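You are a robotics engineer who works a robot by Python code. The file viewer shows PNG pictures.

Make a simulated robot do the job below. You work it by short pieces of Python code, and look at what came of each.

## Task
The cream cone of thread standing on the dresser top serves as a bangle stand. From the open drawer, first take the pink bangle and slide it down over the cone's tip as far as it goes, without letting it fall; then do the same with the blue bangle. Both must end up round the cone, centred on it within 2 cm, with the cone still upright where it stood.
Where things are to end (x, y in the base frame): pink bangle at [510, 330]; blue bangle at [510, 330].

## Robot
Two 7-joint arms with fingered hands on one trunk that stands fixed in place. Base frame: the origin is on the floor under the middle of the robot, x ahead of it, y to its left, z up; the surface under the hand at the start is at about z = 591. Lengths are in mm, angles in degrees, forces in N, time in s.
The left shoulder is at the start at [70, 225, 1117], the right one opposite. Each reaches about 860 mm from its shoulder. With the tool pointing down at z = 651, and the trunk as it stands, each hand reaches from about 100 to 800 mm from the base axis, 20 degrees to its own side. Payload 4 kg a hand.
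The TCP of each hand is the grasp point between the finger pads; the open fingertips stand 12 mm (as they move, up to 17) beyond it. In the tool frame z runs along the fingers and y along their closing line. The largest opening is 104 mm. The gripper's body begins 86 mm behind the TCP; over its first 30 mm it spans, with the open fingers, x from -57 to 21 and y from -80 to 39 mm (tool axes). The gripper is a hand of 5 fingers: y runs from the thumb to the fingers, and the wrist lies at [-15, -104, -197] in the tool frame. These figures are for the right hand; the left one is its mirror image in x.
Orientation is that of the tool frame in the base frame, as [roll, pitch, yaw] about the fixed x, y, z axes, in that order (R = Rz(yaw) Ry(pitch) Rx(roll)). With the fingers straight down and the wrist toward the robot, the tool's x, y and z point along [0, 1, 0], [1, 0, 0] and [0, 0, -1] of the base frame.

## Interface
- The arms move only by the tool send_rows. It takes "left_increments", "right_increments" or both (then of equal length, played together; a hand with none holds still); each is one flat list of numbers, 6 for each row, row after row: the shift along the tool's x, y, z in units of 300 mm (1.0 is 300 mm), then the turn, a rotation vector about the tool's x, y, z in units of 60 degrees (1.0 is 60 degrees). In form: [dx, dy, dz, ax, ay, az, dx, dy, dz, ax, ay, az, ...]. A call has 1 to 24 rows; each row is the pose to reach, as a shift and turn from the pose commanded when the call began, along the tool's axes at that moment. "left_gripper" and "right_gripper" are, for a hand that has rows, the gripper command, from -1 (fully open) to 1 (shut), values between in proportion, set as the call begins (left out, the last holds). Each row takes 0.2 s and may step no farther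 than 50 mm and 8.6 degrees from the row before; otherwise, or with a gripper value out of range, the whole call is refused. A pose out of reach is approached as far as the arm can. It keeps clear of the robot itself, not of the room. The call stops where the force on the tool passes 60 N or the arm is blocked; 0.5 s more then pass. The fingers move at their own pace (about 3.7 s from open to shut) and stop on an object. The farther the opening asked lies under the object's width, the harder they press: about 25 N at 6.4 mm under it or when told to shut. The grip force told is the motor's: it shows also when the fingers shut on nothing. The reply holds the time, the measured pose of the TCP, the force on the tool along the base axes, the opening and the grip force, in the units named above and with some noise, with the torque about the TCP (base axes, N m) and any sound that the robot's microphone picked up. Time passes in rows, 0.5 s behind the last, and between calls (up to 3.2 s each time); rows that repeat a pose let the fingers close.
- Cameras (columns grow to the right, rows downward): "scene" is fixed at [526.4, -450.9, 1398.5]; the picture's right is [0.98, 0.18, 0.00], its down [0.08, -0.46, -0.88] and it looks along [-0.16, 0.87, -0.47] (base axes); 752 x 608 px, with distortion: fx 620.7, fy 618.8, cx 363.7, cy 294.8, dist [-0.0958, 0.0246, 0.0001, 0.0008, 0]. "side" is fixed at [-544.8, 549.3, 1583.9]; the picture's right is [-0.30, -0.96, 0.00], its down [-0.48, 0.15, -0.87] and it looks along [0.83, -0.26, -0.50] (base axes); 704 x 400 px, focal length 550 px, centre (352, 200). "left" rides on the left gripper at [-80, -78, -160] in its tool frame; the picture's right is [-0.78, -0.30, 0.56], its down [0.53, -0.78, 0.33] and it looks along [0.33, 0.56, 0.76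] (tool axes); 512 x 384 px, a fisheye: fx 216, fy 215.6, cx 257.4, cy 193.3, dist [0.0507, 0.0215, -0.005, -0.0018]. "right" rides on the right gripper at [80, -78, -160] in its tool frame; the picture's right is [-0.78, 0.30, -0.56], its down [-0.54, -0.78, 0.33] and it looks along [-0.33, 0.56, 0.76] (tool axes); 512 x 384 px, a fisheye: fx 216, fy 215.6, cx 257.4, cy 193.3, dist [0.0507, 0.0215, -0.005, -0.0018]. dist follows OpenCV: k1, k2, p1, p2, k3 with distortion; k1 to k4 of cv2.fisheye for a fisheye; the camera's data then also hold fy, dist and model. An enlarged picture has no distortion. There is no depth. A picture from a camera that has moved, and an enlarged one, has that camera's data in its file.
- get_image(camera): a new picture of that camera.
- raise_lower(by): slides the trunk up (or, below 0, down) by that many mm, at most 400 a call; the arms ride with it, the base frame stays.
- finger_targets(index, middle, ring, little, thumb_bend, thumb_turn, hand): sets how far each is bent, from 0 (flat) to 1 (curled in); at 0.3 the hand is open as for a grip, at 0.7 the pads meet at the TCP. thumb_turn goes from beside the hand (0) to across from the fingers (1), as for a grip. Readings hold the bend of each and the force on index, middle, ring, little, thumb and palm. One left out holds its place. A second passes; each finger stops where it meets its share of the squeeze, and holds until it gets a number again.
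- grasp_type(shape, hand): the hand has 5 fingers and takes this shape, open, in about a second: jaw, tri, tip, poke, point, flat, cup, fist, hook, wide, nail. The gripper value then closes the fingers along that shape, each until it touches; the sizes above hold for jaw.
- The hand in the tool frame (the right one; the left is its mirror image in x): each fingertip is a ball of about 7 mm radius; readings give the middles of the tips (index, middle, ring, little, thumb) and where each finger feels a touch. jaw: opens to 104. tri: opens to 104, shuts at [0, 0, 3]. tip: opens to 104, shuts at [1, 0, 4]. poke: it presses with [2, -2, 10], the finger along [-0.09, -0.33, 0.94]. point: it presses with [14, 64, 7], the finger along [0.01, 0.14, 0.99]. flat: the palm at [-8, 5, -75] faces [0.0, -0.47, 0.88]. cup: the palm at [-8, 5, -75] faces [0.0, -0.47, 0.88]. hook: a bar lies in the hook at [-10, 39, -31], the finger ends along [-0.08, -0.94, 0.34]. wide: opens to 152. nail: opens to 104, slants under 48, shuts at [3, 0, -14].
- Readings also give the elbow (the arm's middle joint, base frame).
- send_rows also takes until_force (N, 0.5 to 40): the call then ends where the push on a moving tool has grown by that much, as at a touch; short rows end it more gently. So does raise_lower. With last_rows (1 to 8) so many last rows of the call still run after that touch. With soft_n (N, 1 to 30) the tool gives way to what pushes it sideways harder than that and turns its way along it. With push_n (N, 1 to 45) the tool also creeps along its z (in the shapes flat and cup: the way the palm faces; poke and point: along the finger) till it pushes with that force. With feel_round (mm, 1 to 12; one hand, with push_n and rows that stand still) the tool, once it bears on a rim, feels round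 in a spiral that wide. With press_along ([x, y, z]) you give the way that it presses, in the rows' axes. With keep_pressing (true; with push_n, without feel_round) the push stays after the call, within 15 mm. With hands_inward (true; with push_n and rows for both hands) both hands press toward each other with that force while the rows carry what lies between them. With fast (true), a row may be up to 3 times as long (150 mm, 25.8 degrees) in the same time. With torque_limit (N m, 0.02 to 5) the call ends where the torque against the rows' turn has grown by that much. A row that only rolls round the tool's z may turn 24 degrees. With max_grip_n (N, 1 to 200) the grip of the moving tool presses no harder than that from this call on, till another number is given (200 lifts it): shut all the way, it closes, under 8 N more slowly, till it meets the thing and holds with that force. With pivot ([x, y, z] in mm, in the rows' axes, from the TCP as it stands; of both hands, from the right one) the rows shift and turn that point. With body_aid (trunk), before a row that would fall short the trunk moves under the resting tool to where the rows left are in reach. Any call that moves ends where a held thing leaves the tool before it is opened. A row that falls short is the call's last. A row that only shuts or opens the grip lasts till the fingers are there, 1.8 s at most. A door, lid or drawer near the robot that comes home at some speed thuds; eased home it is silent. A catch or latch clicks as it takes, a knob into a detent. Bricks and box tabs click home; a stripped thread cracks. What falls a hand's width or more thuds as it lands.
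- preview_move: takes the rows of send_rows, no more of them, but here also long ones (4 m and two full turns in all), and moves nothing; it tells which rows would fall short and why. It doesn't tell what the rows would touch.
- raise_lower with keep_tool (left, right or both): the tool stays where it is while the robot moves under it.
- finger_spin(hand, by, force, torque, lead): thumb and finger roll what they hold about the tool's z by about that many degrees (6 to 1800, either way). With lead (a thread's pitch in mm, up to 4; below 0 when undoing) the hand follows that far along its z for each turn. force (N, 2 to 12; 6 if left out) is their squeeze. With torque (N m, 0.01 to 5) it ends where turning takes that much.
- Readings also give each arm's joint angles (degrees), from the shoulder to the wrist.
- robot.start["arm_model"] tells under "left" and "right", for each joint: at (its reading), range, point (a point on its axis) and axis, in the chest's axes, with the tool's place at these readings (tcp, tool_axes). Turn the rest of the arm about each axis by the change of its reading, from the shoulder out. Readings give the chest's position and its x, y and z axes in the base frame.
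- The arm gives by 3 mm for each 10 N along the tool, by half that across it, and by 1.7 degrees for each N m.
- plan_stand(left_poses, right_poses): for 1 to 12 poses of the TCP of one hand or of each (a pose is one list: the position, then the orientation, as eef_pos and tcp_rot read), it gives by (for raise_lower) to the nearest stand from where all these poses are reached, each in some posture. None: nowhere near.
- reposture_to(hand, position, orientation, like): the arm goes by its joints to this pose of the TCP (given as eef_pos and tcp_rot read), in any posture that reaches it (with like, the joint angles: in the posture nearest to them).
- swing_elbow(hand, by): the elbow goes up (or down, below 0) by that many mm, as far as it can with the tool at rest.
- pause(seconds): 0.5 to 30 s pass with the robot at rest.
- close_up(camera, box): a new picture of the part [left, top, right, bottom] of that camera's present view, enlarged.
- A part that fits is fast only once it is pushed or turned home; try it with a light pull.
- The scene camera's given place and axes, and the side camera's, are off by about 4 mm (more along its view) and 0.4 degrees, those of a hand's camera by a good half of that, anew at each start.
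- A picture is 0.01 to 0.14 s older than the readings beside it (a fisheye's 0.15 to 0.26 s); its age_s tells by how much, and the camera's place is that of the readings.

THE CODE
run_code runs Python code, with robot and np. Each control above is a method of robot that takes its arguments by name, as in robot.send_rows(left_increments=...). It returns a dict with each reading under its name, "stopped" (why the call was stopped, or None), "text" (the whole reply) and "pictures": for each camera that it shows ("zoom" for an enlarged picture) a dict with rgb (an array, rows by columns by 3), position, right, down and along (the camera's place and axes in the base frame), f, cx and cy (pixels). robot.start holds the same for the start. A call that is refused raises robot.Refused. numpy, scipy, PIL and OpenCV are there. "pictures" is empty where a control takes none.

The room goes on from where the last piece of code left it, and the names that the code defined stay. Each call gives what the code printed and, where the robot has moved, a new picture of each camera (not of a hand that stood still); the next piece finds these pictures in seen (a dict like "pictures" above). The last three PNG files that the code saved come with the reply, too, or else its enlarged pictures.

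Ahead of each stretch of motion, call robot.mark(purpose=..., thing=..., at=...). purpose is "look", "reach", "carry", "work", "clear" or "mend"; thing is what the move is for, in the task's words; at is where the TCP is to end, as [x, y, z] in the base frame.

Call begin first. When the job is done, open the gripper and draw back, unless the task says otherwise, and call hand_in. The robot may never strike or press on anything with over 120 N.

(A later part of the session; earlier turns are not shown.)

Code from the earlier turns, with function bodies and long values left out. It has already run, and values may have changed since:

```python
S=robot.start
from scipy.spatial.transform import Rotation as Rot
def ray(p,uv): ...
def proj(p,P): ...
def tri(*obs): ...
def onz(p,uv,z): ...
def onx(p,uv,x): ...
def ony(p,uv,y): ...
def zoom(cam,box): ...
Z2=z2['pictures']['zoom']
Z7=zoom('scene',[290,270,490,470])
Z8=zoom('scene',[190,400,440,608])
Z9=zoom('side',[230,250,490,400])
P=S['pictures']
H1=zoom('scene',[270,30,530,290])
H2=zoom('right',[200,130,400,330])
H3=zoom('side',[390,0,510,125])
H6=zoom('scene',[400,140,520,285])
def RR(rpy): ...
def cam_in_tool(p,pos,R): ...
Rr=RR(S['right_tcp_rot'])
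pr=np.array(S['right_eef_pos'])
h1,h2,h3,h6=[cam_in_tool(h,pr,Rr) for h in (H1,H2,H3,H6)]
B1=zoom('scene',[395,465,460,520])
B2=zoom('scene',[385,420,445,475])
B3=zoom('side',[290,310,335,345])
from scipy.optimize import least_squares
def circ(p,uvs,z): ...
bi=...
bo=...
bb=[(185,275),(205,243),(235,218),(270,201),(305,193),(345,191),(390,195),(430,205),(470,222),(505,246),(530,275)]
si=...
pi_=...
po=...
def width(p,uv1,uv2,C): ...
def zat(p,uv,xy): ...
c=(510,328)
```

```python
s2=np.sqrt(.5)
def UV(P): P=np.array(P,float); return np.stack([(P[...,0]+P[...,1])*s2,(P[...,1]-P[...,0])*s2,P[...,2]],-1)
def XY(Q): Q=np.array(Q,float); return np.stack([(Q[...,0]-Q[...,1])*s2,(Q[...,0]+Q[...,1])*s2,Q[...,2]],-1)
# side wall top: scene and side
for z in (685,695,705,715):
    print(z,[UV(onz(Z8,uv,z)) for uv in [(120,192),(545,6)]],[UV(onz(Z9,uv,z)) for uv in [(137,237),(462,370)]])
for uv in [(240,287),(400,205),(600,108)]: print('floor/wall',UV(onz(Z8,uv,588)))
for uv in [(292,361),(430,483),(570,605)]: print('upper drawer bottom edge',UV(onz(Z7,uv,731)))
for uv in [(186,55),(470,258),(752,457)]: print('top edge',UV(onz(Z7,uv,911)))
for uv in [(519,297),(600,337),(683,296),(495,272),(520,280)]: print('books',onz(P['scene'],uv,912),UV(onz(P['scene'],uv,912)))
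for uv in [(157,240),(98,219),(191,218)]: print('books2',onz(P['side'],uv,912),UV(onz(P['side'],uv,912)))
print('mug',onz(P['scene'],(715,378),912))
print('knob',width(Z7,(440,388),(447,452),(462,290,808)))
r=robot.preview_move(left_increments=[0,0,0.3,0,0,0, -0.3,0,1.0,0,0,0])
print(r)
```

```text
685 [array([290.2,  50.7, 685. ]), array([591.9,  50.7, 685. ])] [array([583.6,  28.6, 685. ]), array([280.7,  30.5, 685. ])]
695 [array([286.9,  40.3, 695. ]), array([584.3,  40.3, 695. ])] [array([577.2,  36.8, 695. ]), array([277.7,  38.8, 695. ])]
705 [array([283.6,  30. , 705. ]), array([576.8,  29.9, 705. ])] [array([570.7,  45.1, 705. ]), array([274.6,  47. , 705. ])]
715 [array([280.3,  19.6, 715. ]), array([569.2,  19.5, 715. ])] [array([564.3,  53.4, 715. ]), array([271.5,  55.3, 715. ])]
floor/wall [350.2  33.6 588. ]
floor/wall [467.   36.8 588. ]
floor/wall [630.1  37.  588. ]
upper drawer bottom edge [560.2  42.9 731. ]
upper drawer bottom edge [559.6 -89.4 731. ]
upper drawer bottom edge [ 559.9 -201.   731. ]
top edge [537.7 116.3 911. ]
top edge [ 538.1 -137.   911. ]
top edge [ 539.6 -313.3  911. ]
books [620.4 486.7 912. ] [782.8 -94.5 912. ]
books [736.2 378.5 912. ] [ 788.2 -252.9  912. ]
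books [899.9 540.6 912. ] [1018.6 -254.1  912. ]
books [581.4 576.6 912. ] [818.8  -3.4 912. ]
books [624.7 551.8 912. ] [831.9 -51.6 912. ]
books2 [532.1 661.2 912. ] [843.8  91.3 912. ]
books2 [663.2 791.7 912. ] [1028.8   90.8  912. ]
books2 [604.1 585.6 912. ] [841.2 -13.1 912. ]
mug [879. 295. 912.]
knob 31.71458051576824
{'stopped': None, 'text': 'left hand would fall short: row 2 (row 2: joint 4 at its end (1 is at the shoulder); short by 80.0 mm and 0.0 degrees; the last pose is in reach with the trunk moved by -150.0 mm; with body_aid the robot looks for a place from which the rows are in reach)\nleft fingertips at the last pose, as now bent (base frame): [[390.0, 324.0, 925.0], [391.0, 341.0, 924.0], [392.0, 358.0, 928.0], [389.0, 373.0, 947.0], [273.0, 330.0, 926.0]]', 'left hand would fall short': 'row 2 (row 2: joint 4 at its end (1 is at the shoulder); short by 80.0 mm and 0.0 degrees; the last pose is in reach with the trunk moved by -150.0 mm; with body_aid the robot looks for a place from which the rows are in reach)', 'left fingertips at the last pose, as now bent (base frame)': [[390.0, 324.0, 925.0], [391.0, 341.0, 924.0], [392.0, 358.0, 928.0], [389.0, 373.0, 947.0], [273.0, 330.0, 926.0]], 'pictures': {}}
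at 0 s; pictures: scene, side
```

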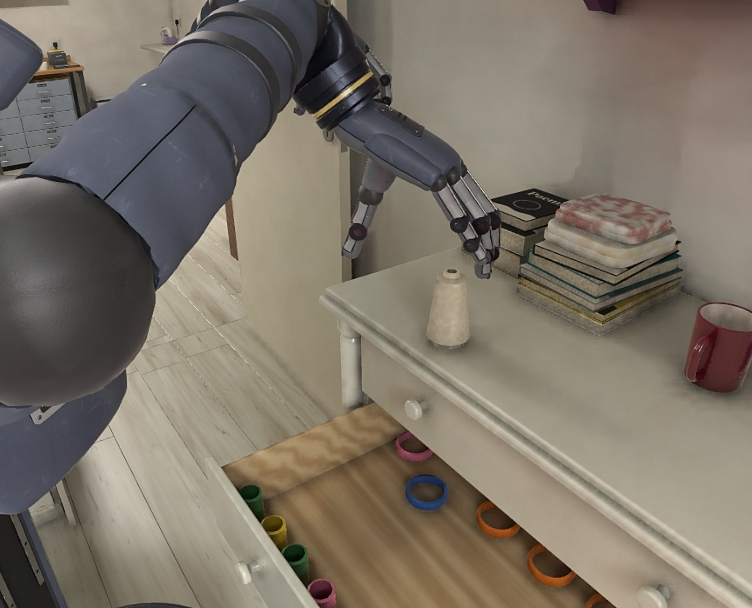

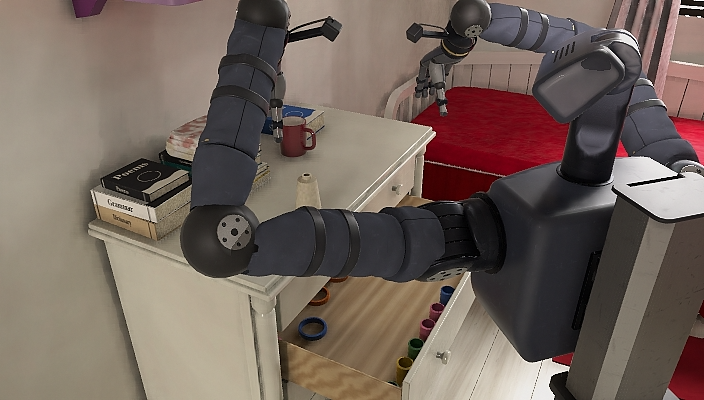

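```python
AM=S['arm_model']['left']
Q0=np.array(AM['at']);RNG=np.array(AM['range']);PT=np.array(AM['point']);AX=np.array(AM['axis']);AX/=np.linalg.norm(AX,axis=1)[:,None]
T0=np.array(AM['tcp']);TA=np.array(AM['tool_axes']).T
CH=np.array(S['chest position'])
def fk(q,ch=None):
    ch=CH if ch is None else ch
    R=np.eye(3);t=np.zeros(3);pts=[]
    for i in range(7):
        pts.append(R@PT[i]+t+ch)
        Ri=Rot.from_rotvec(AX[i]*np.radians(q[i]-Q0[i])).as_matrix()
        t=t+R@(PT[i]-Ri@PT[i]);R=R@Ri
    return R@T0+t+ch,R@TA,np.array(pts)
def ik(p,R,q,ch=None,it=30):
    q=np.array(q,float)
    def err(q):
        a,B,_=fk(q,ch);return np.r_[(p-a)/200,Rot.from_matrix(R@B.T).as_rotvec()]
    for _ in range(it):
        e=err(q)
        if np.linalg.norm(e)<1e-3:break
        J=np.array([(e-err(q+np.eye(7)[i]*.01))/.01 for i in range(7)]).T
        q=np.clip(q+J.T@np.linalg.solve(J@J.T+1e-7*np.eye(6),e),RNG[:,0],RNG[:,1])
    return q,np.linalg.norm(err(q))
BOX={'top':([526,-750,885],[1030,121,911]),'upper':([560,-700,728],[1030,95,890]),'post':([543,43,0],[1030,100,890]),
 'knob':([529,-139,790],[561,-103,826]),'wall':([273,35,570],[800,40,697]),'panel':([261,-680,560],[273,43,724]),
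 'cups':([293,-380,588],[338,20,652]),'books':([783,-255,911],[1020,-90,1050]),'books2':([820,-50,911],[1030,95,1010]),
 'floor':([273,-670,570],[800,39,589])}
def seg(a,b,r,n=4): return [[*(np.array(a)+(np.array(b)-np.array(a))*t),r] for t in np.linspace(0,1,n)]
body=[]
for x in (9,-8,-25,-43):
    body+=seg((x,22 if x>-40 else 12,-85),(x*0.8-3,-35,-110),15,5)
for a in np.radians(np.arange(0,360,30)):
    for c in ((-15,-57,-134),(-15,-70,-151)):
        body.append([c[0]+28*np.cos(a),c[1]+28*np.sin(a)*.8,c[2]-28*np.sin(a)*.6,10])
body+=[[-15,-104,-197,43],[86,-85,-174,23]]+seg((20,-75,-160),(80,-83,-170),10)
poke=seg((13,28,-80),(9,22,-35),9)+seg((9,22,-35),(2.6,0,3),7.5)+seg((6,-27,-90),(5,-42,-52),14)+seg((5,-42,-52),(0,-25,-25),9)
for x,z in((-10,-33),(-28,-37),(-46,-45)): poke+=seg((x,28,-79),(x,12,z),9)+seg((x,12,z),(x,-14,z-6),8)
pinch=seg((13,28,-80),(10,48,-40),9)+seg((10,48,-40),(6,52,3),7)+seg((6,-27,-90),(4,-39,-52),14)+seg((4,-39,-52),(2,-52,2),7)
pinch+=seg((-8,33,-78),(-9,72,-50),8.5)+seg((-9,72,-50),(-10,88,-13),7.5)+seg((-29,29,-79),(-31,97,-27),7.5,6)+seg((-47,21,-79),(-54,78,-37),7,6)
def mir(s): s=np.array(s,float);s[:,0]*=-1;return s
HB,HPOKE,HPINCH=mir(body),mir(body+poke),mir(body+pinch)
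def clear_sph(C,r,skip=()):
    U=UV(C);out={}
    for k,(lo,hi) in BOX.items():
        if k in skip: continue
        d=np.maximum(np.array(lo)-U,U-np.array(hi))
        dist=np.where((d<0).all(1),d.max(1),np.linalg.norm(np.maximum(d,0),axis=1))-r
        out[k]=round(float(dist.min()))
    return out
def clear_hand(p,R,H,skip=()): return clear_sph(H[:,:3]@R.T+p,H[:,3],skip)
def clear_arm(q,ch=None):
    _,_,pts=fk(q,ch); s=np.array(seg(pts[1],pts[3],58,8)+seg(pts[3],pts[5],48,12))
    return clear_sph(s[:,:3],s[:,3])
def cone_clear(p,R,H,c=(510,329)):
    C=H[:,:3]@R.T+p; rr=np.linalg.norm(C[:,:2]-np.array(c),axis=1)
    prof=np.array([(31.5+(20.8-31.5)*t,922+94*t) for t in np.linspace(0,1,48)]+[(x,1016) for x in(18,15,12)]+[(x,1027) for x in(11,8,4,0)])
    d=np.hypot(rr[:,None]-prof[:,0],C[:,2][:,None]-prof[:,1]).min(1)
    inside=(C[:,2]<1016)&(C[:,2]>911)&(rr<31.5-(C[:,2]-922)*.114)
    return np.where(inside,-d,d)-H[:,3]
def near(d,lim=45): return {k:v for k,v in d.items() if v<lim}
Rdown=RR([180,0,90])
def ori(yaw,alpha=0,beta=0):
    # yaw: heading of tool y from base x; alpha: lean toward little finger; beta: fingers point forward
    return Rot.from_euler('z',yaw,degrees=True).as_matrix()@Rot.from_euler('x',-alpha,degrees=True).as_matrix()@Rot.from_euler('y',-beta,degrees=True).as_matrix()@Rdown
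print(ori(0,35,0),ori(0,0,30))
tipP=np.array([-2.6,0,3.])
for yaw in (45,60,70,80):
  for al in (0,-10):
    for be in (30,35,40):
        R=ori(yaw,al,be)
        print(yaw,al,be,[near(clear_hand(XY([632,-14,z])-R@tipP,R,HPOKE)) for z in (599,618)])
```

```text
[[ 0.   1.   0. ]
 [ 0.8 -0.  -0.6]
 [-0.6  0.  -0.8]] [[ 0.   0.9  0.5]
 [ 1.  -0.  -0. ]
 [ 0.   0.5 -0.9]]
45 0 30 [{'upper': 27, 'post': -4, 'wall': -12, 'floor': 2}, {'upper': 8, 'post': -4, 'wall': -10, 'floor': 22}]
45 0 35 [{'upper': 29, 'post': -4, 'wall': -12, 'floor': 2}, {'upper': 10, 'post': -4, 'wall': -12, 'floor': 22}]
45 0 40 [{'upper': 32, 'post': -4, 'wall': -12, 'floor': 2}, {'upper': 13, 'post': -4, 'wall': -12, 'floor': 22}]
45 -10 30 [{'upper': 23, 'post': 8, 'wall': 0, 'floor': 2}, {'upper': 4, 'post': 8, 'wall': 0, 'floor': 22}]
45 -10 35 [{'upper': 26, 'post': 7, 'wall': -1, 'floor': 2}, {'upper': 7, 'post': 7, 'wall': -1, 'floor': 22}]
45 -10 40 [{'upper': 29, 'post': 7, 'wall': -1, 'floor': 2}, {'upper': 10, 'post': 7, 'wall': -1, 'floor': 22}]
60 0 30 [{'upper': 27, 'post': 5, 'wall': -3, 'floor': 2}, {'upper': 8, 'post': 5, 'wall': -3, 'floor': 22}]
60 0 35 [{'upper': 29, 'post': 6, 'wall': -2, 'floor': 2}, {'upper': 10, 'post': 6, 'wall': -2, 'floor': 22}]
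60 0 40 [{'upper': 32, 'post': 7, 'wall': -1, 'floor': 2}, {'upper': 13, 'post': 7, 'wall': -1, 'floor': 22}]
60 -10 30 [{'upper': 23, 'post': 13, 'wall': 5, 'floor': 2}, {'upper': 4, 'post': 13, 'wall': 5, 'floor': 22}]
60 -10 35 [{'upper': 26, 'post': 14, 'wall': 6, 'floor': 2}, {'upper': 7, 'post': 14, 'wall': 6, 'floor': 22}]
60 -10 40 [{'upper': 29, 'post': 15, 'wall': 7, 'floor': 2}, {'upper': 10, 'post': 15, 'wall': 7, 'floor': 22}]
70 0 30 [{'upper': 21, 'post': 10, 'wall': 2, 'floor': 2}, {'upper': 8, 'post': 10, 'knob': 42, 'wall': 2, 'floor': 22}]
70 0 35 [{'upper': 29, 'post': 11, 'wall': 3, 'floor': 2}, {'upper': 10, 'post': 11, 'wall': 3, 'floor': 22}]
70 0 40 [{'upper': 32, 'post': 13, 'wall': 5, 'floor': 2}, {'upper': 13, 'post': 13, 'wall': 5, 'floor': 22}]
70 -10 30 [{'upper': 16, 'post': 18, 'wall': 10, 'floor': 2}, {'upper': 4, 'post': 18, 'knob': 41, 'wall': 10, 'floor': 22}]
70 -10 35 [{'upper': 26, 'post': 19, 'wall': 11, 'floor': 2}, {'upper': 7, 'post': 19, 'wall': 11, 'floor': 22}]
70 -10 40 [{'upper': 29, 'post': 21, 'wall': 13, 'floor': 2}, {'upper': 10, 'post': 21, 'wall': 13, 'floor': 22}]
80 0 30 [{'upper': -1, 'post': 16, 'wall': 8, 'floor': 2}, {'upper': -10, 'post': 16, 'knob': 38, 'wall': 8, 'floor': 22}]
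80 0 35 [{'upper': 16, 'post': 18, 'wall': 10, 'floor': 2}, {'upper': 2, 'post': 18, 'wall': 10, 'floor': 22}]
80 0 40 [{'upper': 32, 'post': 21, 'wall': 13, 'floor': 2}, {'upper': 13, 'post': 21, 'wall': 13, 'floor': 22}]
80 -10 30 [{'upper': 8, 'post': 23, 'knob': 42, 'wall': 15, 'floor': 2}, {'upper': -7, 'post': 23, 'knob': 28, 'wall': 15, 'floor': 22}]
80 -10 35 [{'upper': 21, 'post': 26, 'wall': 18, 'floor': 2}, {'upper': 7, 'post': 26, 'wall': 18, 'floor': 22}]
80 -10 40 [{'upper': 29, 'post': 28, 'wall': 20, 'floor': 2}, {'upper': 10, 'post': 28, 'wall': 20, 'floor': 22}]
at 0 s; pictures: none, as the robot has not moved
```

```python
curl=[]
for x,z in((-28,-37),(-46,-45)): curl+=seg((x,28 if x>-40 else 21,-79),(x,12,z),9)+seg((x,12,z),(x,-14,z-6),8)
idx=seg((13,28,-80),(10,50,-40),9)+seg((10,50,-40),(6,55,3),7)
mid=seg((-8,33,-78),(-9,72,-50),8.5)+seg((-9,72,-50),(-10,88,-13),7.5)
thumb=seg((6,-27,-90),(4,-39,-52),14)+seg((4,-39,-52),(2,-52,2),7)
aside=seg((10,-27,-90),(35,-5,-70),14)+seg((35,-5,-70),(48,30,-40),8)
HDRAG=mir(body+curl+idx+mid+aside);HPINCH=mir(body+curl+idx+mid+thumb)
tipD=np.array([-6,55,3.])
for yaw in (65,72,80):
    for be in (15,20,25):
        R=ori(yaw,0,be)
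        print(yaw,be,[near(clear_hand(XY([636,-16,z])-R@tipD,R,HDRAG)) for z in (599,620)])
print('pinch')
for nm,c in (('pink',[497,-72,598]),('blue',[587,-113.5,598])):
  for yaw in (75,90,100):
    for al in (30,35):
        R=ori(yaw,al);p=XY(c)-R@np.array([-3,0,3.])
        print(nm,yaw,al,near(clear_hand(p,R,HPINCH),60),'wrist',UV(p+R@np.array([15,-104,-197])))
thc=seg((6,-27,-90),(4,-35,-51),14)+seg((4,-35,-51),(2,-44,2),7)
idc=seg((13,28,-80),(10,45,-38),9)+seg((10,45,-38),(6,44,3),7)
HHOLD=mir(body+curl+idc+mid+thc)
for al in (0,20,25,30,35,40):
    R=ori(30,al)
    o=[]
    for z in (932,945,960):
        d=cone_clear(np.array([510,329,z])-R@np.array([-3,0,3.]),R,HHOLD);o.append((round(d.min(),1),HHOLD[d.argmin()]))
    print(al,o)
```

```text
65 15 [{'upper': 33, 'post': 20, 'wall': 12, 'floor': 3}, {'upper': 12, 'post': 20, 'knob': 29, 'wall': 12, 'floor': 24}]
65 20 [{'upper': 42, 'post': 21, 'wall': 13, 'floor': 3}, {'upper': 21, 'post': 21, 'wall': 13, 'floor': 24}]
65 25 [{'post': 21, 'wall': 13, 'floor': 3}, {'upper': 27, 'post': 21, 'wall': 13, 'floor': 24}]
72 15 [{'upper': 26, 'post': 25, 'knob': 43, 'wall': 17, 'floor': 3}, {'upper': 12, 'post': 25, 'knob': 27, 'wall': 17, 'floor': 24}]
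72 20 [{'upper': 37, 'post': 26, 'wall': 18, 'floor': 3}, {'upper': 20, 'post': 26, 'wall': 18, 'floor': 24}]
72 25 [{'post': 27, 'wall': 19, 'floor': 3}, {'upper': 27, 'post': 27, 'wall': 19, 'floor': 24}]
80 15 [{'upper': 3, 'post': 22, 'knob': 40, 'wall': 14, 'floor': 3}, {'upper': 3, 'post': 22, 'knob': 29, 'wall': 14, 'floor': 24}]
80 20 [{'upper': 14, 'post': 24, 'wall': 16, 'floor': 3}, {'upper': 12, 'post': 24, 'knob': 44, 'wall': 16, 'floor': 24}]
80 25 [{'upper': 28, 'post': 25, 'wall': 17, 'floor': 3}, {'upper': 21, 'post': 25, 'wall': 17, 'floor': 24}]
pinch
pink 75 30 {'post': 39, 'wall': 13, 'panel': 42, 'cups': 50, 'floor': 2} wrist [349.1 -23.9 762.2]
pink 75 35 {'post': 36, 'wall': 10, 'panel': 31, 'cups': 41, 'floor': 2} wrist [342.2 -11.9 751.5]
pink 90 30 {'post': 32, 'wall': 22, 'panel': 36, 'cups': 44, 'floor': 2} wrist [341.7 -63.8 762.2]
pink 90 35 {'post': 31, 'wall': 19, 'panel': 22, 'cups': 34, 'floor': 2} wrist [331.9 -54.  751.5]
pink 100 30 {'post': 26, 'wall': 16, 'panel': 36, 'cups': 42, 'floor': 2} wrist [342.7 -90.9 762.2]
pink 100 35 {'post': 26, 'wall': 16, 'panel': 21, 'cups': 31, 'floor': 2} wrist [331.3 -82.9 751.5]
blue 75 30 {'upper': 25, 'knob': 1, 'wall': 55, 'floor': 2} wrist [439.1 -65.4 762.2]
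blue 75 35 {'upper': 31, 'post': 59, 'knob': 9, 'wall': 51, 'floor': 2} wrist [432.2 -53.4 751.5]
blue 90 30 {'upper': 22, 'knob': 4, 'floor': 2} wrist [ 431.7 -105.3  762.2]
blue 90 35 {'upper': 33, 'knob': 5, 'floor': 2} wrist [421.9 -95.5 751.5]
blue 100 30 {'upper': 12, 'knob': 12, 'wall': 58, 'floor': 2} wrist [ 432.7 -132.4  762.2]
blue 100 35 {'upper': 26, 'knob': 8, 'wall': 58, 'floor': 2} wrist [ 421.3 -124.4  751.5]
0 [(np.float64(-13.7), array([ -7.8,   7.8, -91.2,  15. ])), (np.float64(-2.9), array([ -4.7, -32.3, -64. ,  14. ])), (np.float64(-0.1), array([ -4., -35., -51.,  14.]))]
20 [(np.float64(-4.9), array([ -7.8,   7.8, -91.2,  15. ])), (np.float64(2.0), array([ -4., -35., -51.,  14.])), (np.float64(3.7), array([ -4., -35., -51.,  14.]))]
25 [(np.float64(0.9), array([ -7.8,   7.8, -91.2,  15. ])), (np.float64(3.9), array([ -4., -35., -51.,  14.])), (np.float64(5.6), array([ -4., -35., -51.,  14.]))]
30 [(np.float64(4.6), array([ -4., -35., -51.,  14.])), (np.float64(6.0), array([ -4., -35., -51.,  14.])), (np.float64(7.8), array([ -4., -35., -51.,  14.]))]
35 [(np.float64(6.6), array([ -2., -44.,   2.,   7.])), (np.float64(8.1), array([ -2., -44.,   2.,   7.])), (np.float64(9.8), array([ -2., -44.,   2.,   7.]))]
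40 [(np.float64(6.6), array([ -2., -44.,   2.,   7.])), (np.float64(8.1), array([ -2., -44.,   2.,   7.])), (np.float64(9.8), array([ -2., -44.,   2.,   7.]))]
at 0 s; pictures: none, as the robot has not moved
```

```python
for yaw in (40,50,55,60,65):
    for al in (30,33):
        R=ori(yaw,al);p=XY([587,-113.5,598])-R@np.array([-3,0,3.])
        print('blue',yaw,al,near(clear_hand(p,R,HPINCH),60),near(clear_hand(p+[0,0,22],R,HPINCH),60),'wrist',UV(p+R@np.array([15,-104,-197])))
from scipy.interpolate import PchipInterpolator, CubicSpline
def path(keys,step=40,astep=7,n=None,ease=True):
    # keys: list of (tcp pos, (yaw,alpha,beta)); smooth curve through them
    K=np.array([np.r_[k[0],k[1]] for k in keys],float)
    d=np.r_[0,np.cumsum(np.maximum(np.linalg.norm(np.diff(K[:,:3],axis=0),axis=1)/step,np.linalg.norm(np.diff(K[:,3:],axis=0),axis=1)/astep))]
    f=PchipInterpolator(d,K)
    n=n or int(np.ceil(d[-1]))+2
    w=np.ones(n)
    if ease and n>=5: w[0]=.45;w[1]=.85;w[-1]=.3;w[-2]=.7
    s=np.cumsum(w)/w.sum()*d[-1]
    return [(k[:3],ori(*k[3:])) for k in f(s)]
def rows(poses,p0,R0):
    out=[]
    for p,R in poses: out+=list(R0.T@(p-p0)/300)+list(np.degrees(Rot.from_matrix(R0.T@R).as_rotvec())/60)
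    return [float(x) for x in out]
def maxstep(poses,p0,R0):
    a=b=0
    for p,R in poses:
        a=max(a,np.linalg.norm(p-p0));b=max(b,np.degrees(Rot.from_matrix(R0.T@R).magnitude()));p0,R0=p,R
    return round(a,1),round(b,1)
def sim(poses,q,H,ch=None,lim=50,every=1):
    for i,(p,R) in enumerate(poses):
        q,e=ik(p,R,q,ch);pts=fk(q,ch)[2]
        if i%every==0 or i==len(poses)-1: print(i,UV(p).round(),q.round(),'ERR' if e>2e-3 else '','el',pts[3].round(),near(clear_hand(p,R,H),lim),'arm',near(clear_arm(q,ch),70),'cone',round(cone_clear(p,R,H).min()) if cone_clear(p,R,H).min()<60 else '')
    return q
def tk(uvz,o,tip): return (XY(uvz)-ori(*o)@tip,o)
pc=np.array(S['left_eef_pos']);Rc=RR(S['left_tcp_rot'])
keysA=[(pc,(0,0,0)),(XY([480,-60,1040]),(20,0,0)),(XY([415,-90,880]),(45,0,5)),(XY([420,-95,720]),(62,0,15)),tk([530,-62,640],(72,0,23),tipD)]
A=path(keysA,n=22);print(maxstep(A,pc,Rc))
q=sim(A,Q0,HDRAG)
print(robot.preview_move(left_increments=rows(A,pc,Rc))['text'])
```

```text
blue 40 30 {'upper': -6, 'post': 16, 'knob': 6, 'wall': 18, 'floor': 2} {'top': 51, 'upper': -11, 'post': 16, 'knob': 6, 'wall': 30, 'floor': 24} wrist [493.5  10.7 762.2]
blue 40 33 {'upper': -4, 'post': 11, 'knob': 11, 'wall': 11, 'floor': 2} {'top': 51, 'upper': -11, 'post': 11, 'knob': 11, 'wall': 23, 'floor': 24} wrist [494.2  19.1 755.9]
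blue 50 30 {'upper': 7, 'post': 41, 'knob': 5, 'wall': 30, 'floor': 2} {'top': 52, 'upper': -1, 'post': 41, 'knob': 5, 'wall': 39, 'floor': 24} wrist [473.3  -7.4 762.2]
blue 50 33 {'upper': 9, 'post': 36, 'knob': 7, 'wall': 23, 'floor': 2} {'top': 53, 'upper': 2, 'post': 36, 'knob': 7, 'wall': 32, 'floor': 24} wrist [472.6   1.  755.9]
blue 55 30 {'upper': 14, 'post': 50, 'knob': 6, 'wall': 37, 'floor': 2} {'top': 52, 'upper': 0, 'post': 50, 'knob': 6, 'wall': 45, 'floor': 24} wrist [464.5 -17.7 762.2]
blue 55 33 {'upper': 15, 'post': 45, 'knob': 7, 'wall': 29, 'floor': 2} {'top': 53, 'upper': 2, 'post': 45, 'knob': 7, 'wall': 38, 'floor': 24} wrist [463.   -9.4 755.9]
blue 60 30 {'upper': 20, 'post': 57, 'knob': 5, 'wall': 44, 'floor': 2} {'top': 52, 'upper': 1, 'post': 57, 'knob': 5, 'wall': 49, 'floor': 24} wrist [456.6 -28.8 762.2]
blue 60 33 {'upper': 22, 'post': 54, 'knob': 8, 'wall': 36, 'floor': 2} {'top': 54, 'upper': 4, 'post': 54, 'knob': 8, 'wall': 44, 'floor': 24} wrist [454.4 -20.6 755.9]
blue 65 30 {'upper': 23, 'post': 59, 'knob': 5, 'wall': 51, 'floor': 2} {'top': 51, 'upper': 3, 'post': 59, 'knob': 5, 'wall': 51, 'floor': 24} wrist [449.7 -40.5 762.2]
blue 65 33 {'upper': 26, 'post': 56, 'knob': 8, 'wall': 44, 'floor': 2} {'top': 54, 'upper': 6, 'post': 56, 'knob': 8, 'wall': 48, 'floor': 24} wrist [446.9 -32.5 755.9]
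(np.float64(35.5), np.float64(5.4))
0 [ 530.   51. 1216.] [ 36. 109.  13. 112. 111. -94.  25.]  el [  21.  536. 1217.] {} arm {} cone 
1 [ 525.   31. 1194.] [ 34. 108.  12. 116. 109. -91.  31.]  el [  25.  537. 1216.] {} arm {} cone 
2 [ 519.   10. 1167.] [ 32. 109.  11. 122. 106. -87.  38.]  el [  28.  536. 1220.] {} arm {} cone 
3 [ 512.   -9. 1140.] [ 28. 110.  11. 127. 103. -82.  46.]  el [  32.  533. 1229.] {} arm {} cone 
4 [ 504.  -26. 1112.] [ 23. 113.  11. 132. 100. -78.  55.]  el [  37.  528. 1244.] {} arm {} cone 
5 [ 495.  -41. 1084.] [ 16. 116.  13. 136.  95. -73.  65.]  el [  47.  520. 1264.] {} arm {} cone 
6 [ 485.  -54. 1055.] [  9. 120.  14. 140.  91. -69.  76.]  el [  62.  508. 1286.] {} arm {} cone 49
7 [ 474.  -65. 1026.] [  1. 125.  17. 144.  85. -66.  89.]  el [  86.  493. 1309.] {} arm {} cone 31
8 [459. -74. 997.] [ -8. 131.  20. 144.  79. -65. 106.] ERR el [ 120.  470. 1333.] {} arm {} cone 30
9 [443. -81. 966.] [-18. 138.  24. 144.  73. -67. 124.] ERR el [ 165.  438. 1350.] {} arm {} cone 40
10 [428. -86. 935.] [-29. 146.  29. 144.  69. -70. 141.] ERR el [ 219.  400. 1353.] {'top': 35} arm {} cone 51
11 [418. -89. 904.] [-45. 147.  37. 144.  66. -82. 153.] ERR el [ 280.  394. 1306.] {'top': 17} arm {} cone 60
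12 [415. -90. 872.] [-60. 147.  43. 144.  62. -93. 160.] ERR el [ 322.  393. 1247.] {'top': 17} arm {} cone 
13 [415. -90. 838.] [-66. 147.  43. 144.  58. -97. 167.] ERR el [ 335.  393. 1218.] {'top': 27, 'knob': 48} arm {} cone 
14 [416. -91. 804.] [-66. 147.  41. 141.  57. -99. 172.] ERR el [ 335.  393. 1218.] {'top': 44, 'knob': 39} arm {} cone 
15 [417. -92. 769.] [ -66.  147.   41.  138.   56. -103.  172.] ERR el [ 335.  393. 1218.] {'knob': 42} arm {} cone 
16 [419. -94. 736.] [ -66.  147.   41.  135.   56. -106.  172.] ERR el [ 335.  393. 1218.] {'knob': 49} arm {} cone 
17 [422. -95. 705.] [ -66.  147.   41.  131.   57. -108.  172.] ERR el [ 335.  393. 1218.] {} arm {} cone 
18 [436. -92. 676.] [ -66.  147.   39.  127.   57. -108.  172.] ERR el [ 335.  394. 1218.] {'upper': 48} arm {} cone 
19 [457. -87. 648.] [ -66.  147.   37.  123.   56. -107.  172.] ERR el [ 335.  394. 1217.] {'upper': 44, 'panel': 33} arm {} cone 
20 [474. -82. 629.] [ -66.  147.   36.  120.   56. -106.  172.] ERR el [ 334.  395. 1217.] {'upper': 45, 'panel': 20} arm {} cone 
21 [481. -80. 621.] [ -66.  147.   35.  118.   55. -105.  172.] ERR el [ 334.  395. 1216.] {'upper': 44, 'panel': 18, 'cups': 45, 'floor': 44} arm {} cone 
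left hand would fall short: row 9, 10, 11, 12, 13, 14, 15, 16, 17, 18, 19, 20, 21, 22 (row 9: joint 4 at its end (1 is at the shoulder); short by 35.0 mm and 4.0 degrees; another posture of the arm reaches the last pose; with body_aid the robot looks for a place from which the rows are in reach)
left fingertips at the last pose, as now bent (base frame): [[419.0, 334.0, 642.0], [403.0, 340.0, 641.0], [387.0, 345.0, 645.0], [369.0, 340.0, 662.0], [380.0, 233.0, 597.0]]
at 0 s; pictures: scene, side
```

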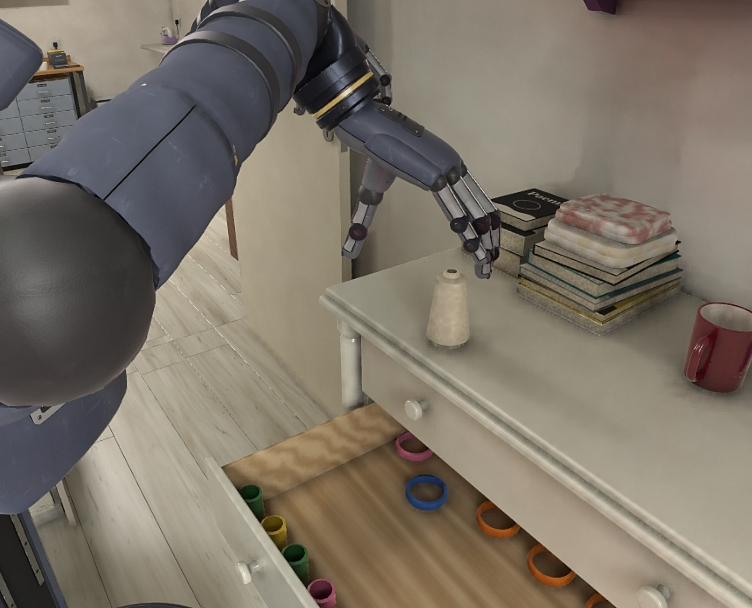

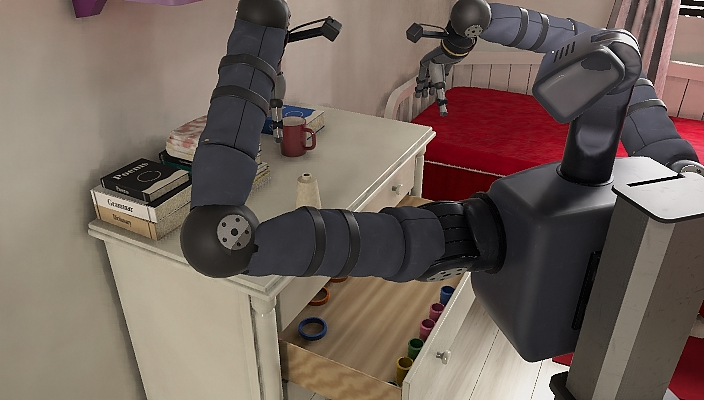

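```python
SH=PT[1].copy()
def swivel_scan(p,R,dz=0,q=np.array([10,45,20,90,60,-60,60.])):
    ch=CH+[0,0,dz];sh=SH+ch;w=p+R@np.array([15,-104.4,-197.2]);n=(w-sh);D=np.linalg.norm(n);n/=D
    a=np.array([0,1,0.]);a-=n*(a@n);a/=np.linalg.norm(a);b=np.cross(n,a)
    out=[]
    for sw in (-60,-40,-20,0,20,40):
        t=a*np.cos(np.radians(sw))+b*np.sin(np.radians(sw))
        def f(q):
            pp,B,pts=fk(q,ch);e=pts[3]-sh;e-=n*(e@n);e/=np.linalg.norm(e)
            return np.r_[(p-pp)/200,Rot.from_matrix(R@B.T).as_rotvec(),e-t]
        r=least_squares(f,q,bounds=([-180,-90,-180,0,-270,-170,-270],[180,170,180,170,270,0,270]))
        q=r.x
        print('   sw',sw,q.round(),'!' if ((q<RNG[:,0])|(q>RNG[:,1])).any() or r.cost>1e-5 else '',fk(q,ch)[2][3].round(),near(clear_arm(q,ch),60))
    print('   D',round(D))
cen=np.array([-3,0,3.])
for dz in (0,90):
  for nm,(p,o) in {'drag':tk([636,-16,599],(72,0,23),tipD),'pink':tk([497,-72,598],(90,31,0),cen),'blue':tk([587,-113,598],(90,33,0),cen),
     'edge90':tk([450,-150,900],(90,31,0),cen),'edge20':tk([420,-190,900],(20,31,0),cen),
     'above90':tk([594,-128,1050],(90,31,0),cen),'above45':tk([594,-128,1050],(45,31,0),cen),'above10':tk([594,-128,1050],(10,31,0),cen)}.items():
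    print(dz,nm);swivel_scan(p,ori(*o),dz)
```

```text
0 [  54.   39. -116.   85.   22.  -96.  154.]  [282. 418. 952.] {'top': -6, 'upper': 32, 'post': 16, 'knob': 54}
   sw 40 [  67.   31. -139.   85.   37.  -89.  166.]  [330. 383. 989.] {'top': -5, 'upper': 33, 'post': 30, 'knob': 43}
   D 498
0 pink
   sw -60 [-15.  20. -23. 106. -35. -81. 134.]  [  8. 331. 809.] {'wall': 31, 'panel': 14}
   sw -40 [ -6.  33. -40. 106. -25. -89. 148.]  [ 57. 395. 833.] {'wall': 37, 'panel': 28}
   sw -20 [ 10.  43. -62. 106. -13. -94. 164.]  [121. 438. 869.] {'wall': 46, 'panel': 28}
   sw 0 [ 31.  47. -90. 106.   0. -96. 180.] ! [193. 452. 911.] {'top': 35, 'wall': 57, 'panel': 28}
   sw 20 [  52.   43. -118.  106.   13.  -94.  196.] ! [264. 438. 955.] {'top': -5, 'upper': 37, 'post': 25, 'panel': 28}
   sw 40 [  68.   33. -140.  106.   25.  -89.  212.] ! [325. 395. 995.] {'top': 15, 'upper': 55, 'post': 43, 'panel': 28}
   D 417
0 blue
   sw -60 [ -1.  21. -22.  93. -29. -76. 132.]  [ 83. 337. 806.] {'wall': 34, 'panel': 53}
   sw -40 [  7.  33. -40.  93. -18. -81. 146.]  [120. 395. 837.] {'wall': 45}
   sw -20 [ 21.  42. -63.  93.  -6. -85. 160.]  [170. 433. 880.] {'top': 57}
   sw 0 [ 40.  45. -90.  93.   6. -85. 175.] ! [227. 446. 928.] {'top': 5, 'upper': 47, 'post': 29, 'knob': 56}
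   sw 20 [  59.   42. -117.   93.   17.  -82.  190.] ! [284. 433. 976.] {'top': -6, 'upper': 32, 'post': 16, 'knob': 50}
   sw 40 [  73.   33. -140.   93.   28.  -76.  204.] ! [ 335.  395. 1017.] {'top': -4, 'upper': 35, 'post': 38, 'knob': 42}
   D 470
0 edge90
   sw -60 [  24.   13.  -37.  138.  -38. -141.  100.] ! [214. 287. 826.] {}
   sw -40 [  37.   26.  -50.  138.   -7. -149.  131.] ! [261. 356. 881.] {'top': 32, 'post': 49}
   sw -20 [  55.   36.  -68.  138.   29. -145.  166.] ! [302. 402. 961.] {'top': 0, 'upper': 37, 'post': 27}
   sw 0 [  77.   39.  -90.  138.   52. -133.  188.] ! [ 331.  417. 1057.] {}
   sw 20 [ 100.   36. -112.  138.   65. -116.  201.] ! [ 346.  402. 1155.] {}
   sw 40 [ 118.   26. -130.  138.   73.  -99.  208.] ! [ 344.  356. 1245.] {}
   D 269
0 edge20
   sw -60 [ 10.  29.  -9. 145.  27. -97.  66.] ! [139. 382. 834.] {}
   sw -40 [ 16.  47. -20. 145.  32. -88.  83.] ! [150. 461. 900.] {}
   sw -20 [ 32.  63. -41. 145.  34. -77.  99.] ! [168. 513. 988.] {}
   sw 0 [ 76.  71. -90. 145.  33. -66. 116.] ! [ 191.  531. 1087.] {}
   sw 20 [ 121.   63. -139.  145.   28.  -56.  135.] ! [ 216.  513. 1186.] {}
   sw 40 [ 137.   47. -160.  145.   18.  -48.  158.] ! [ 240.  461. 1272.] {}
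   D 230
0 above90
   sw -60 [  51.   25.  -17.  124.  -13. -143.   87.] ! [316. 361. 944.] {'top': -1, 'upper': 39, 'post': 26}
   sw -40 [  60.   41.  -32.  124.   19. -142.  117.] ! [ 298.  434. 1002.] {'top': 33, 'post': 57}
   sw -20 [  77.   54.  -55.  124.   44. -132.  139.] ! [ 275.  481. 1080.] {}
   sw 0 [ 107.   59.  -90.  124.   61. -117.  152.] ! [ 248.  497. 1170.] {}
   sw 20 [ 136.   54. -125.  124.   72. -101.  160.]  [ 222.  481. 1259.] {}
   sw 40 [ 153.   41. -148.  124.   80.  -83.  164.] ! [ 199.  434. 1338.] {}
   D 337
0 above45
   sw -60 [  41.   36.    6.  127.   33. -120.   67.] ! [259. 419. 927.] {'top': -8, 'upper': 33, 'post': 17}
   sw -40 [  40.   53.   -4.  127.   47. -108.   83.]  [214. 487. 977.] {'top': 45}
   sw -20 [ 48.  70. -21. 127.  57. -93.  94.]  [ 171.  532. 1051.] {}
   sw 0 [109.  81. -90. 127.  64. -77. 103.]  [ 135.  548. 1138.] {}
   sw 20 [ 169.   70. -159.  127.   69.  -60.  111.] ! [ 110.  532. 1230.] {}
   sw 40 [ 177.   53. -176.  127.   72.  -43.  118.] ! [ 100.  487. 1315.] {}
   D 321
0 above10
   sw -60 [  40.   41.   13.  112.   62. -108.   39.]  [242. 443. 938.] {'top': -4, 'upper': 44, 'post': 29}
   sw -40 [ 36.  57.   4. 112.  74. -92.  46.]  [191. 501. 982.] {}
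   sw -20 [ 38.  73. -10. 112.  84. -75.  49.]  [ 147.  539. 1049.] {}
   sw 0 [107.  85. -90. 112.  95. -58.  49.]  [ 114.  552. 1130.] {}
   sw 20 [ 175.   73. -170.  112.  108.  -41.   45.] ! [  97.  539. 1216.] {}
   sw 40 [ 175.   57. -180.  111.  128.  -29.   33.] ! [ 104.  503. 1292.] {}
   D 389
90 drag
   sw -60 [  6.  15. -26.  61. -46. -75. 115.]  [119. 300. 888.] {'wall': 51}
   sw -40 [ 12.  23. -46.  61. -30. -81. 124.]  [146. 339. 906.] {'wall': 54}
   sw -20 [ 21.  28. -67.  61. -14. -85. 133.]  [183. 364. 929.] {}
   sw 0 [ 32.  30. -90.  61.   2. -86. 144.]  [225. 373. 956.] {'top': 54}
   sw 20 [  43.   28. -113.   61.   18.  -85.  154.]  [268. 364. 982.] {'top': 37, 'post': 58, 'knob': 59}
   sw 40 [  52.   23. -134.   61.   34.  -80.  163.]  [ 305.  339. 1005.] {'top': 32, 'knob': 54}
   D 572
90 pink
   sw -60 [-11.  17. -26.  86. -40. -69. 145.]  [ 26. 311. 890.] {'wall': 52, 'panel': 27}
   sw -40 [ -3.  28. -44.  86. -29. -77. 157.]  [ 68. 365. 907.] {'wall': 54, 'panel': 28}
   sw -20 [ 10.  35. -65.  86. -17. -82. 170.]  [124. 400. 932.] {'wall': 59, 'panel': 28}
   sw 0 [ 26.  38. -90.  86.  -4. -85. 184.] ! [187. 413. 961.] {'panel': 28}
   sw 20 [  42.   35. -115.   86.    9.  -84.  198.] ! [250. 400. 992.] {'top': 47, 'panel': 28}
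   sw 40 [  54.   28. -136.   86.   21.  -81.  211.] ! [ 304.  365. 1020.] {'top': 49, 'panel': 28}
   D 496
90 blue
   sw -60 [  3.  17. -25.  72. -35. -63. 143.]  [103. 314. 890.] {}
   sw -40 [ 10.  26. -44.  72. -24. -69. 155.]  [134. 359. 911.] {}
   sw -20 [ 20.  33. -66.  72. -12. -72. 167.]  [177. 389. 940.] {}
   sw 0 [ 34.  35. -90.  72.   1. -74. 179.] ! [226. 399. 973.] {'top': 41, 'post': 59, 'knob': 58}
   sw 20 [  47.   33. -114.   72.   13.  -72.  192.] ! [ 274.  389. 1006.] {'top': 25, 'post': 49, 'knob': 54}
   sw 40 [  58.   26. -136.   72.   25.  -68.  204.] ! [ 317.  359. 1034.] {'top': 22, 'upper': 59, 'knob': 50}
   D 542
90 edge90
   sw -60 [   7.   13.  -35.  131.  -39. -123.  111.] ! [124. 288. 886.] {}
   sw -40 [  19.   26.  -49.  131.  -20. -132.  132.] ! [182. 357. 925.] {}
   sw -20 [  37.   36.  -67.  131.    5. -134.  157.] ! [242. 403. 988.] {'top': 46}
   sw 0 [  59.   39.  -90.  131.   28. -129.  181.] ! [ 298.  418. 1067.] {}
   sw 20 [  81.   36. -113.  131.   45. -117.  199.] ! [ 343.  403. 1153.] {}
   sw 40 [  98.   26. -131.  131.   57. -103.  211.] ! [ 371.  357. 1236.] {}
   D 301
90 edge20
   sw -60 [ -6.  28. -11. 138.  18. -77.  61.]  [ 58. 378. 914.] {}
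   sw -40 [  1.  46. -23. 138.  18. -71.  80.]  [ 90. 455. 970.] {}
   sw -20 [ 18.  61. -46. 138.  17. -65. 100.]  [ 135.  506. 1045.] {}
   sw 0 [ 57.  68. -90. 138.  13. -60. 121.]  [ 189.  523. 1129.] {}
   sw 20 [  97.   61. -134.  138.    7.  -57.  143.]  [ 243.  506. 1213.] {}
   sw 40 [ 114.   46. -157.  138.   -0.  -56.  166.] ! [ 293.  455. 1285.] {}
   D 266
90 above90
   sw -60 [  34.   26.  -16.  127.  -14. -132.   95.] ! [255. 363. 970.] {'top': 49}
   sw -40 [  43.   42.  -31.  127.   11. -132.  120.] ! [ 253.  437. 1032.] {}
   sw -20 [  60.   55.  -54.  127.   33. -125.  142.] ! [ 252.  485. 1115.] {}
   sw 0 [  91.   60.  -90.  127.   49. -113.  158.]  [ 250.  501. 1210.] {}
   sw 20 [ 122.   55. -126.  127.   60.  -98.  169.]  [ 248.  485. 1304.] {}
   sw 40 [ 139.   42. -149.  127.   68.  -82.  177.] ! [ 247.  437. 1387.] {}
   D 323
90 above45
   sw -60 [  21.   36.    8.  130.   29. -104.   68.]  [183. 420. 965.] {}
   sw -40 [ 19.  53.  -1. 130.  39. -94.  84.]  [ 154.  490. 1027.] {}
   sw -20 [ 24.  71. -15. 130.  46. -81.  97.]  [ 133.  535. 1111.] {}
   sw 0 [ 91.  84. -90. 130.  49. -67. 110.]  [ 125.  551. 1207.] {}
   sw 20 [ 158.   71. -165.  130.   50.  -53.  124.] ! [ 129.  535. 1304.] {}
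   sw 40 [ 163.   53. -179.  130.   45.  -39.  142.] ! [ 146.  490. 1389.] {}
   D 306
90 above10
   sw -60 [ 21.  41.  15. 115.  61. -94.  35.]  [177. 445. 984.] {}
   sw -40 [ 16.  57.   8. 115.  70. -78.  42.]  [ 139.  503. 1041.] {}
   sw -20 [ 15.  73.  -3. 115.  79. -61.  47.]  [ 113.  540. 1119.] {}
   sw 0 [ 91.  88. -90. 115.  87. -44.  49.]  [ 103.  554. 1207.] {}
   sw 20 [ 167.   73. -177.  115.   98.  -27.   48.] ! [ 110.  540. 1296.] {}
   sw 40 [ 162.   59. -180.  113.  117.  -17.   39.] ! [ 143.  506. 1364.] {}
   D 377
at 0 s; pictures: none, as the robot has not moved
```

```python
DZ=np.array([0,0,110.])
keysA=[(pc,(0,0,0)),(XY([470,-90,1060]),(8,15,0)),(XY([420,-160,900]),(22,22,0)),(XY([425,-140,740]),(48,12,10)),tk([545,-58,640],(72,0,23),tipD)]
A=path(keysA,n=22);print(maxstep(A,pc,Rc))
q=Q0
for z in np.linspace(0,110,6): q,_=ik(pc,Rc,q,CH+[0,0,z])
print(q)
q=sim(A,q,HDRAG,CH+DZ)
seq=[(pc,Rc)]+A[1::2]
for k in [tk([636,-16,599],(72,0,23),tipD),tk([497,-72,598],(85,31,0),cen),tk([440,-140,760],(45,31,0),cen),tk([420,-170,900],(20,31,0),cen),tk([594,-128,1050],(10,31,0),cen),tk([594,-128,935],(10,31,0),cen),tk([420,-170,900],(20,31,0),cen),tk([440,-140,760],(45,31,0),cen),tk([587,-113,598],(90,33,0),cen)]:
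    seq.append((k[0],ori(*k[1])))
print(robot.preview_move(left_increments=rows([(p-DZ,R) for p,R in seq],pc,Rc))['text'])
```

```text
(np.float64(39.8), np.float64(8.1))
[ 73.9 109.  -34.4 125.4 104.7 -84.5  23.5]
0 [ 528.   49. 1217.] [ 73. 108. -36. 127. 104. -82.  26.]  el [ -15.  542. 1269.] {} arm {} cone 
1 [ 520.   24. 1196.] [ 72. 107. -38. 130. 102. -79.  32.]  el [  -6.  544. 1267.] {} arm {} cone 
2 [ 510.   -2. 1171.] [ 70. 105. -41. 134.  98. -74.  39.]  el [   7.  547. 1265.] {} arm {} cone 
3 [ 501.  -28. 1145.] [ 68. 102. -43. 137.  92. -70.  47.]  el [  23.  550. 1261.] {} arm {} cone 
4 [ 491.  -51. 1117.] [ 65.  99. -46. 140.  85. -67.  55.]  el [  41.  553. 1255.] {} arm {} cone 
5 [ 481.  -72. 1089.] [ 62.  95. -50. 142.  76. -65.  64.]  el [  61.  555. 1246.] {} arm {} cone 
6 [ 470.  -90. 1060.] [ 58.  91. -53. 144.  66. -64.  72.] ERR el [  82.  555. 1233.] {} arm {} cone 47
7 [ 458. -109. 1029.] [ 54.  86. -57. 144.  55. -64.  82.] ERR el [ 106.  553. 1214.] {} arm {} cone 37
8 [ 444. -128.  997.] [ 50.  80. -61. 144.  43. -66.  91.] ERR el [ 132.  547. 1187.] {} arm {} cone 47
9 [ 432. -145.  964.] [ 46.  74. -65. 144.  31. -69.  98.] ERR el [ 154.  537. 1156.] {} arm {} cone 58
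10 [ 423. -156.  930.] [ 41.  68. -68. 142.  21. -72. 104.]  el [ 167.  524. 1126.] {'top': 25} arm {} cone 
11 [ 420. -160.  896.] [ 37.  64. -71. 139.  13. -73. 110.]  el [ 170.  514. 1102.] {'top': 12, 'upper': 48} arm {} cone 
12 [ 420. -158.  860.] [ 33.  60. -74. 136.   4. -77. 115.]  el [ 172.  501. 1076.] {'top': 15, 'upper': 45} arm {} cone 
13 [ 420. -153.  823.] [ 29.  54. -76. 131.  -4. -84. 120.]  el [ 174.  481. 1046.] {'top': 27, 'upper': 44, 'knob': 22} arm {} cone 
14 [ 421. -148.  787.] [ 26.  48. -78. 124. -10. -91. 124.]  el [ 175.  457. 1016.] {'upper': 45, 'knob': 14} arm {} cone 
15 [ 423. -142.  753.] [ 24.  42. -79. 117. -13. -96. 127.]  el [176. 431. 991.] {'upper': 44, 'knob': 17} arm {} cone 
16 [ 429. -136.  723.] [  22.   37.  -79.  109.  -15. -100.  130.]  el [176. 408. 973.] {'upper': 42, 'knob': 31} arm {} cone 
17 [ 440. -126.  695.] [  21.   33.  -78.  100.  -15. -102.  132.]  el [176. 390. 961.] {'upper': 35, 'knob': 40} arm {} cone 
18 [ 455. -112.  668.] [  21.   30.  -77.   92.  -15. -102.  134.]  el [177. 374. 952.] {'upper': 32} arm {'panel': 55} cone 
19 [474. -95. 644.] [  20.   27.  -76.   82.  -14. -102.  136.]  el [180. 359. 945.] {'upper': 34, 'panel': 36} arm {'panel': 31} cone 
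20 [489. -82. 628.] [  21.   25.  -75.   75.  -13. -101.  137.]  el [183. 347. 941.] {'upper': 33, 'panel': 30} arm {'panel': 24} cone 
21 [496. -76. 621.] [  21.   24.  -74.   71.  -12. -101.  137.]  el [185. 342. 940.] {'upper': 33, 'panel': 30, 'floor': 44} arm {'panel': 25, 'cups': 62} cone 
left hand would fall short: row 5, 6, 7, 8 (row 5: joint 4 at its end (1 is at the shoulder); short by 50.0 mm and 4.0 degrees; another posture of the arm reaches the last pose; with body_aid the robot looks for a place from which the rows are in reach)
left fingertips at the last pose, as now bent (base frame): [[497.0, 393.0, 490.0], [483.0, 394.0, 480.0], [467.0, 395.0, 474.0], [444.0, 392.0, 482.0], [491.0, 276.0, 488.0]]
at 0 s; pictures: scene, side
```

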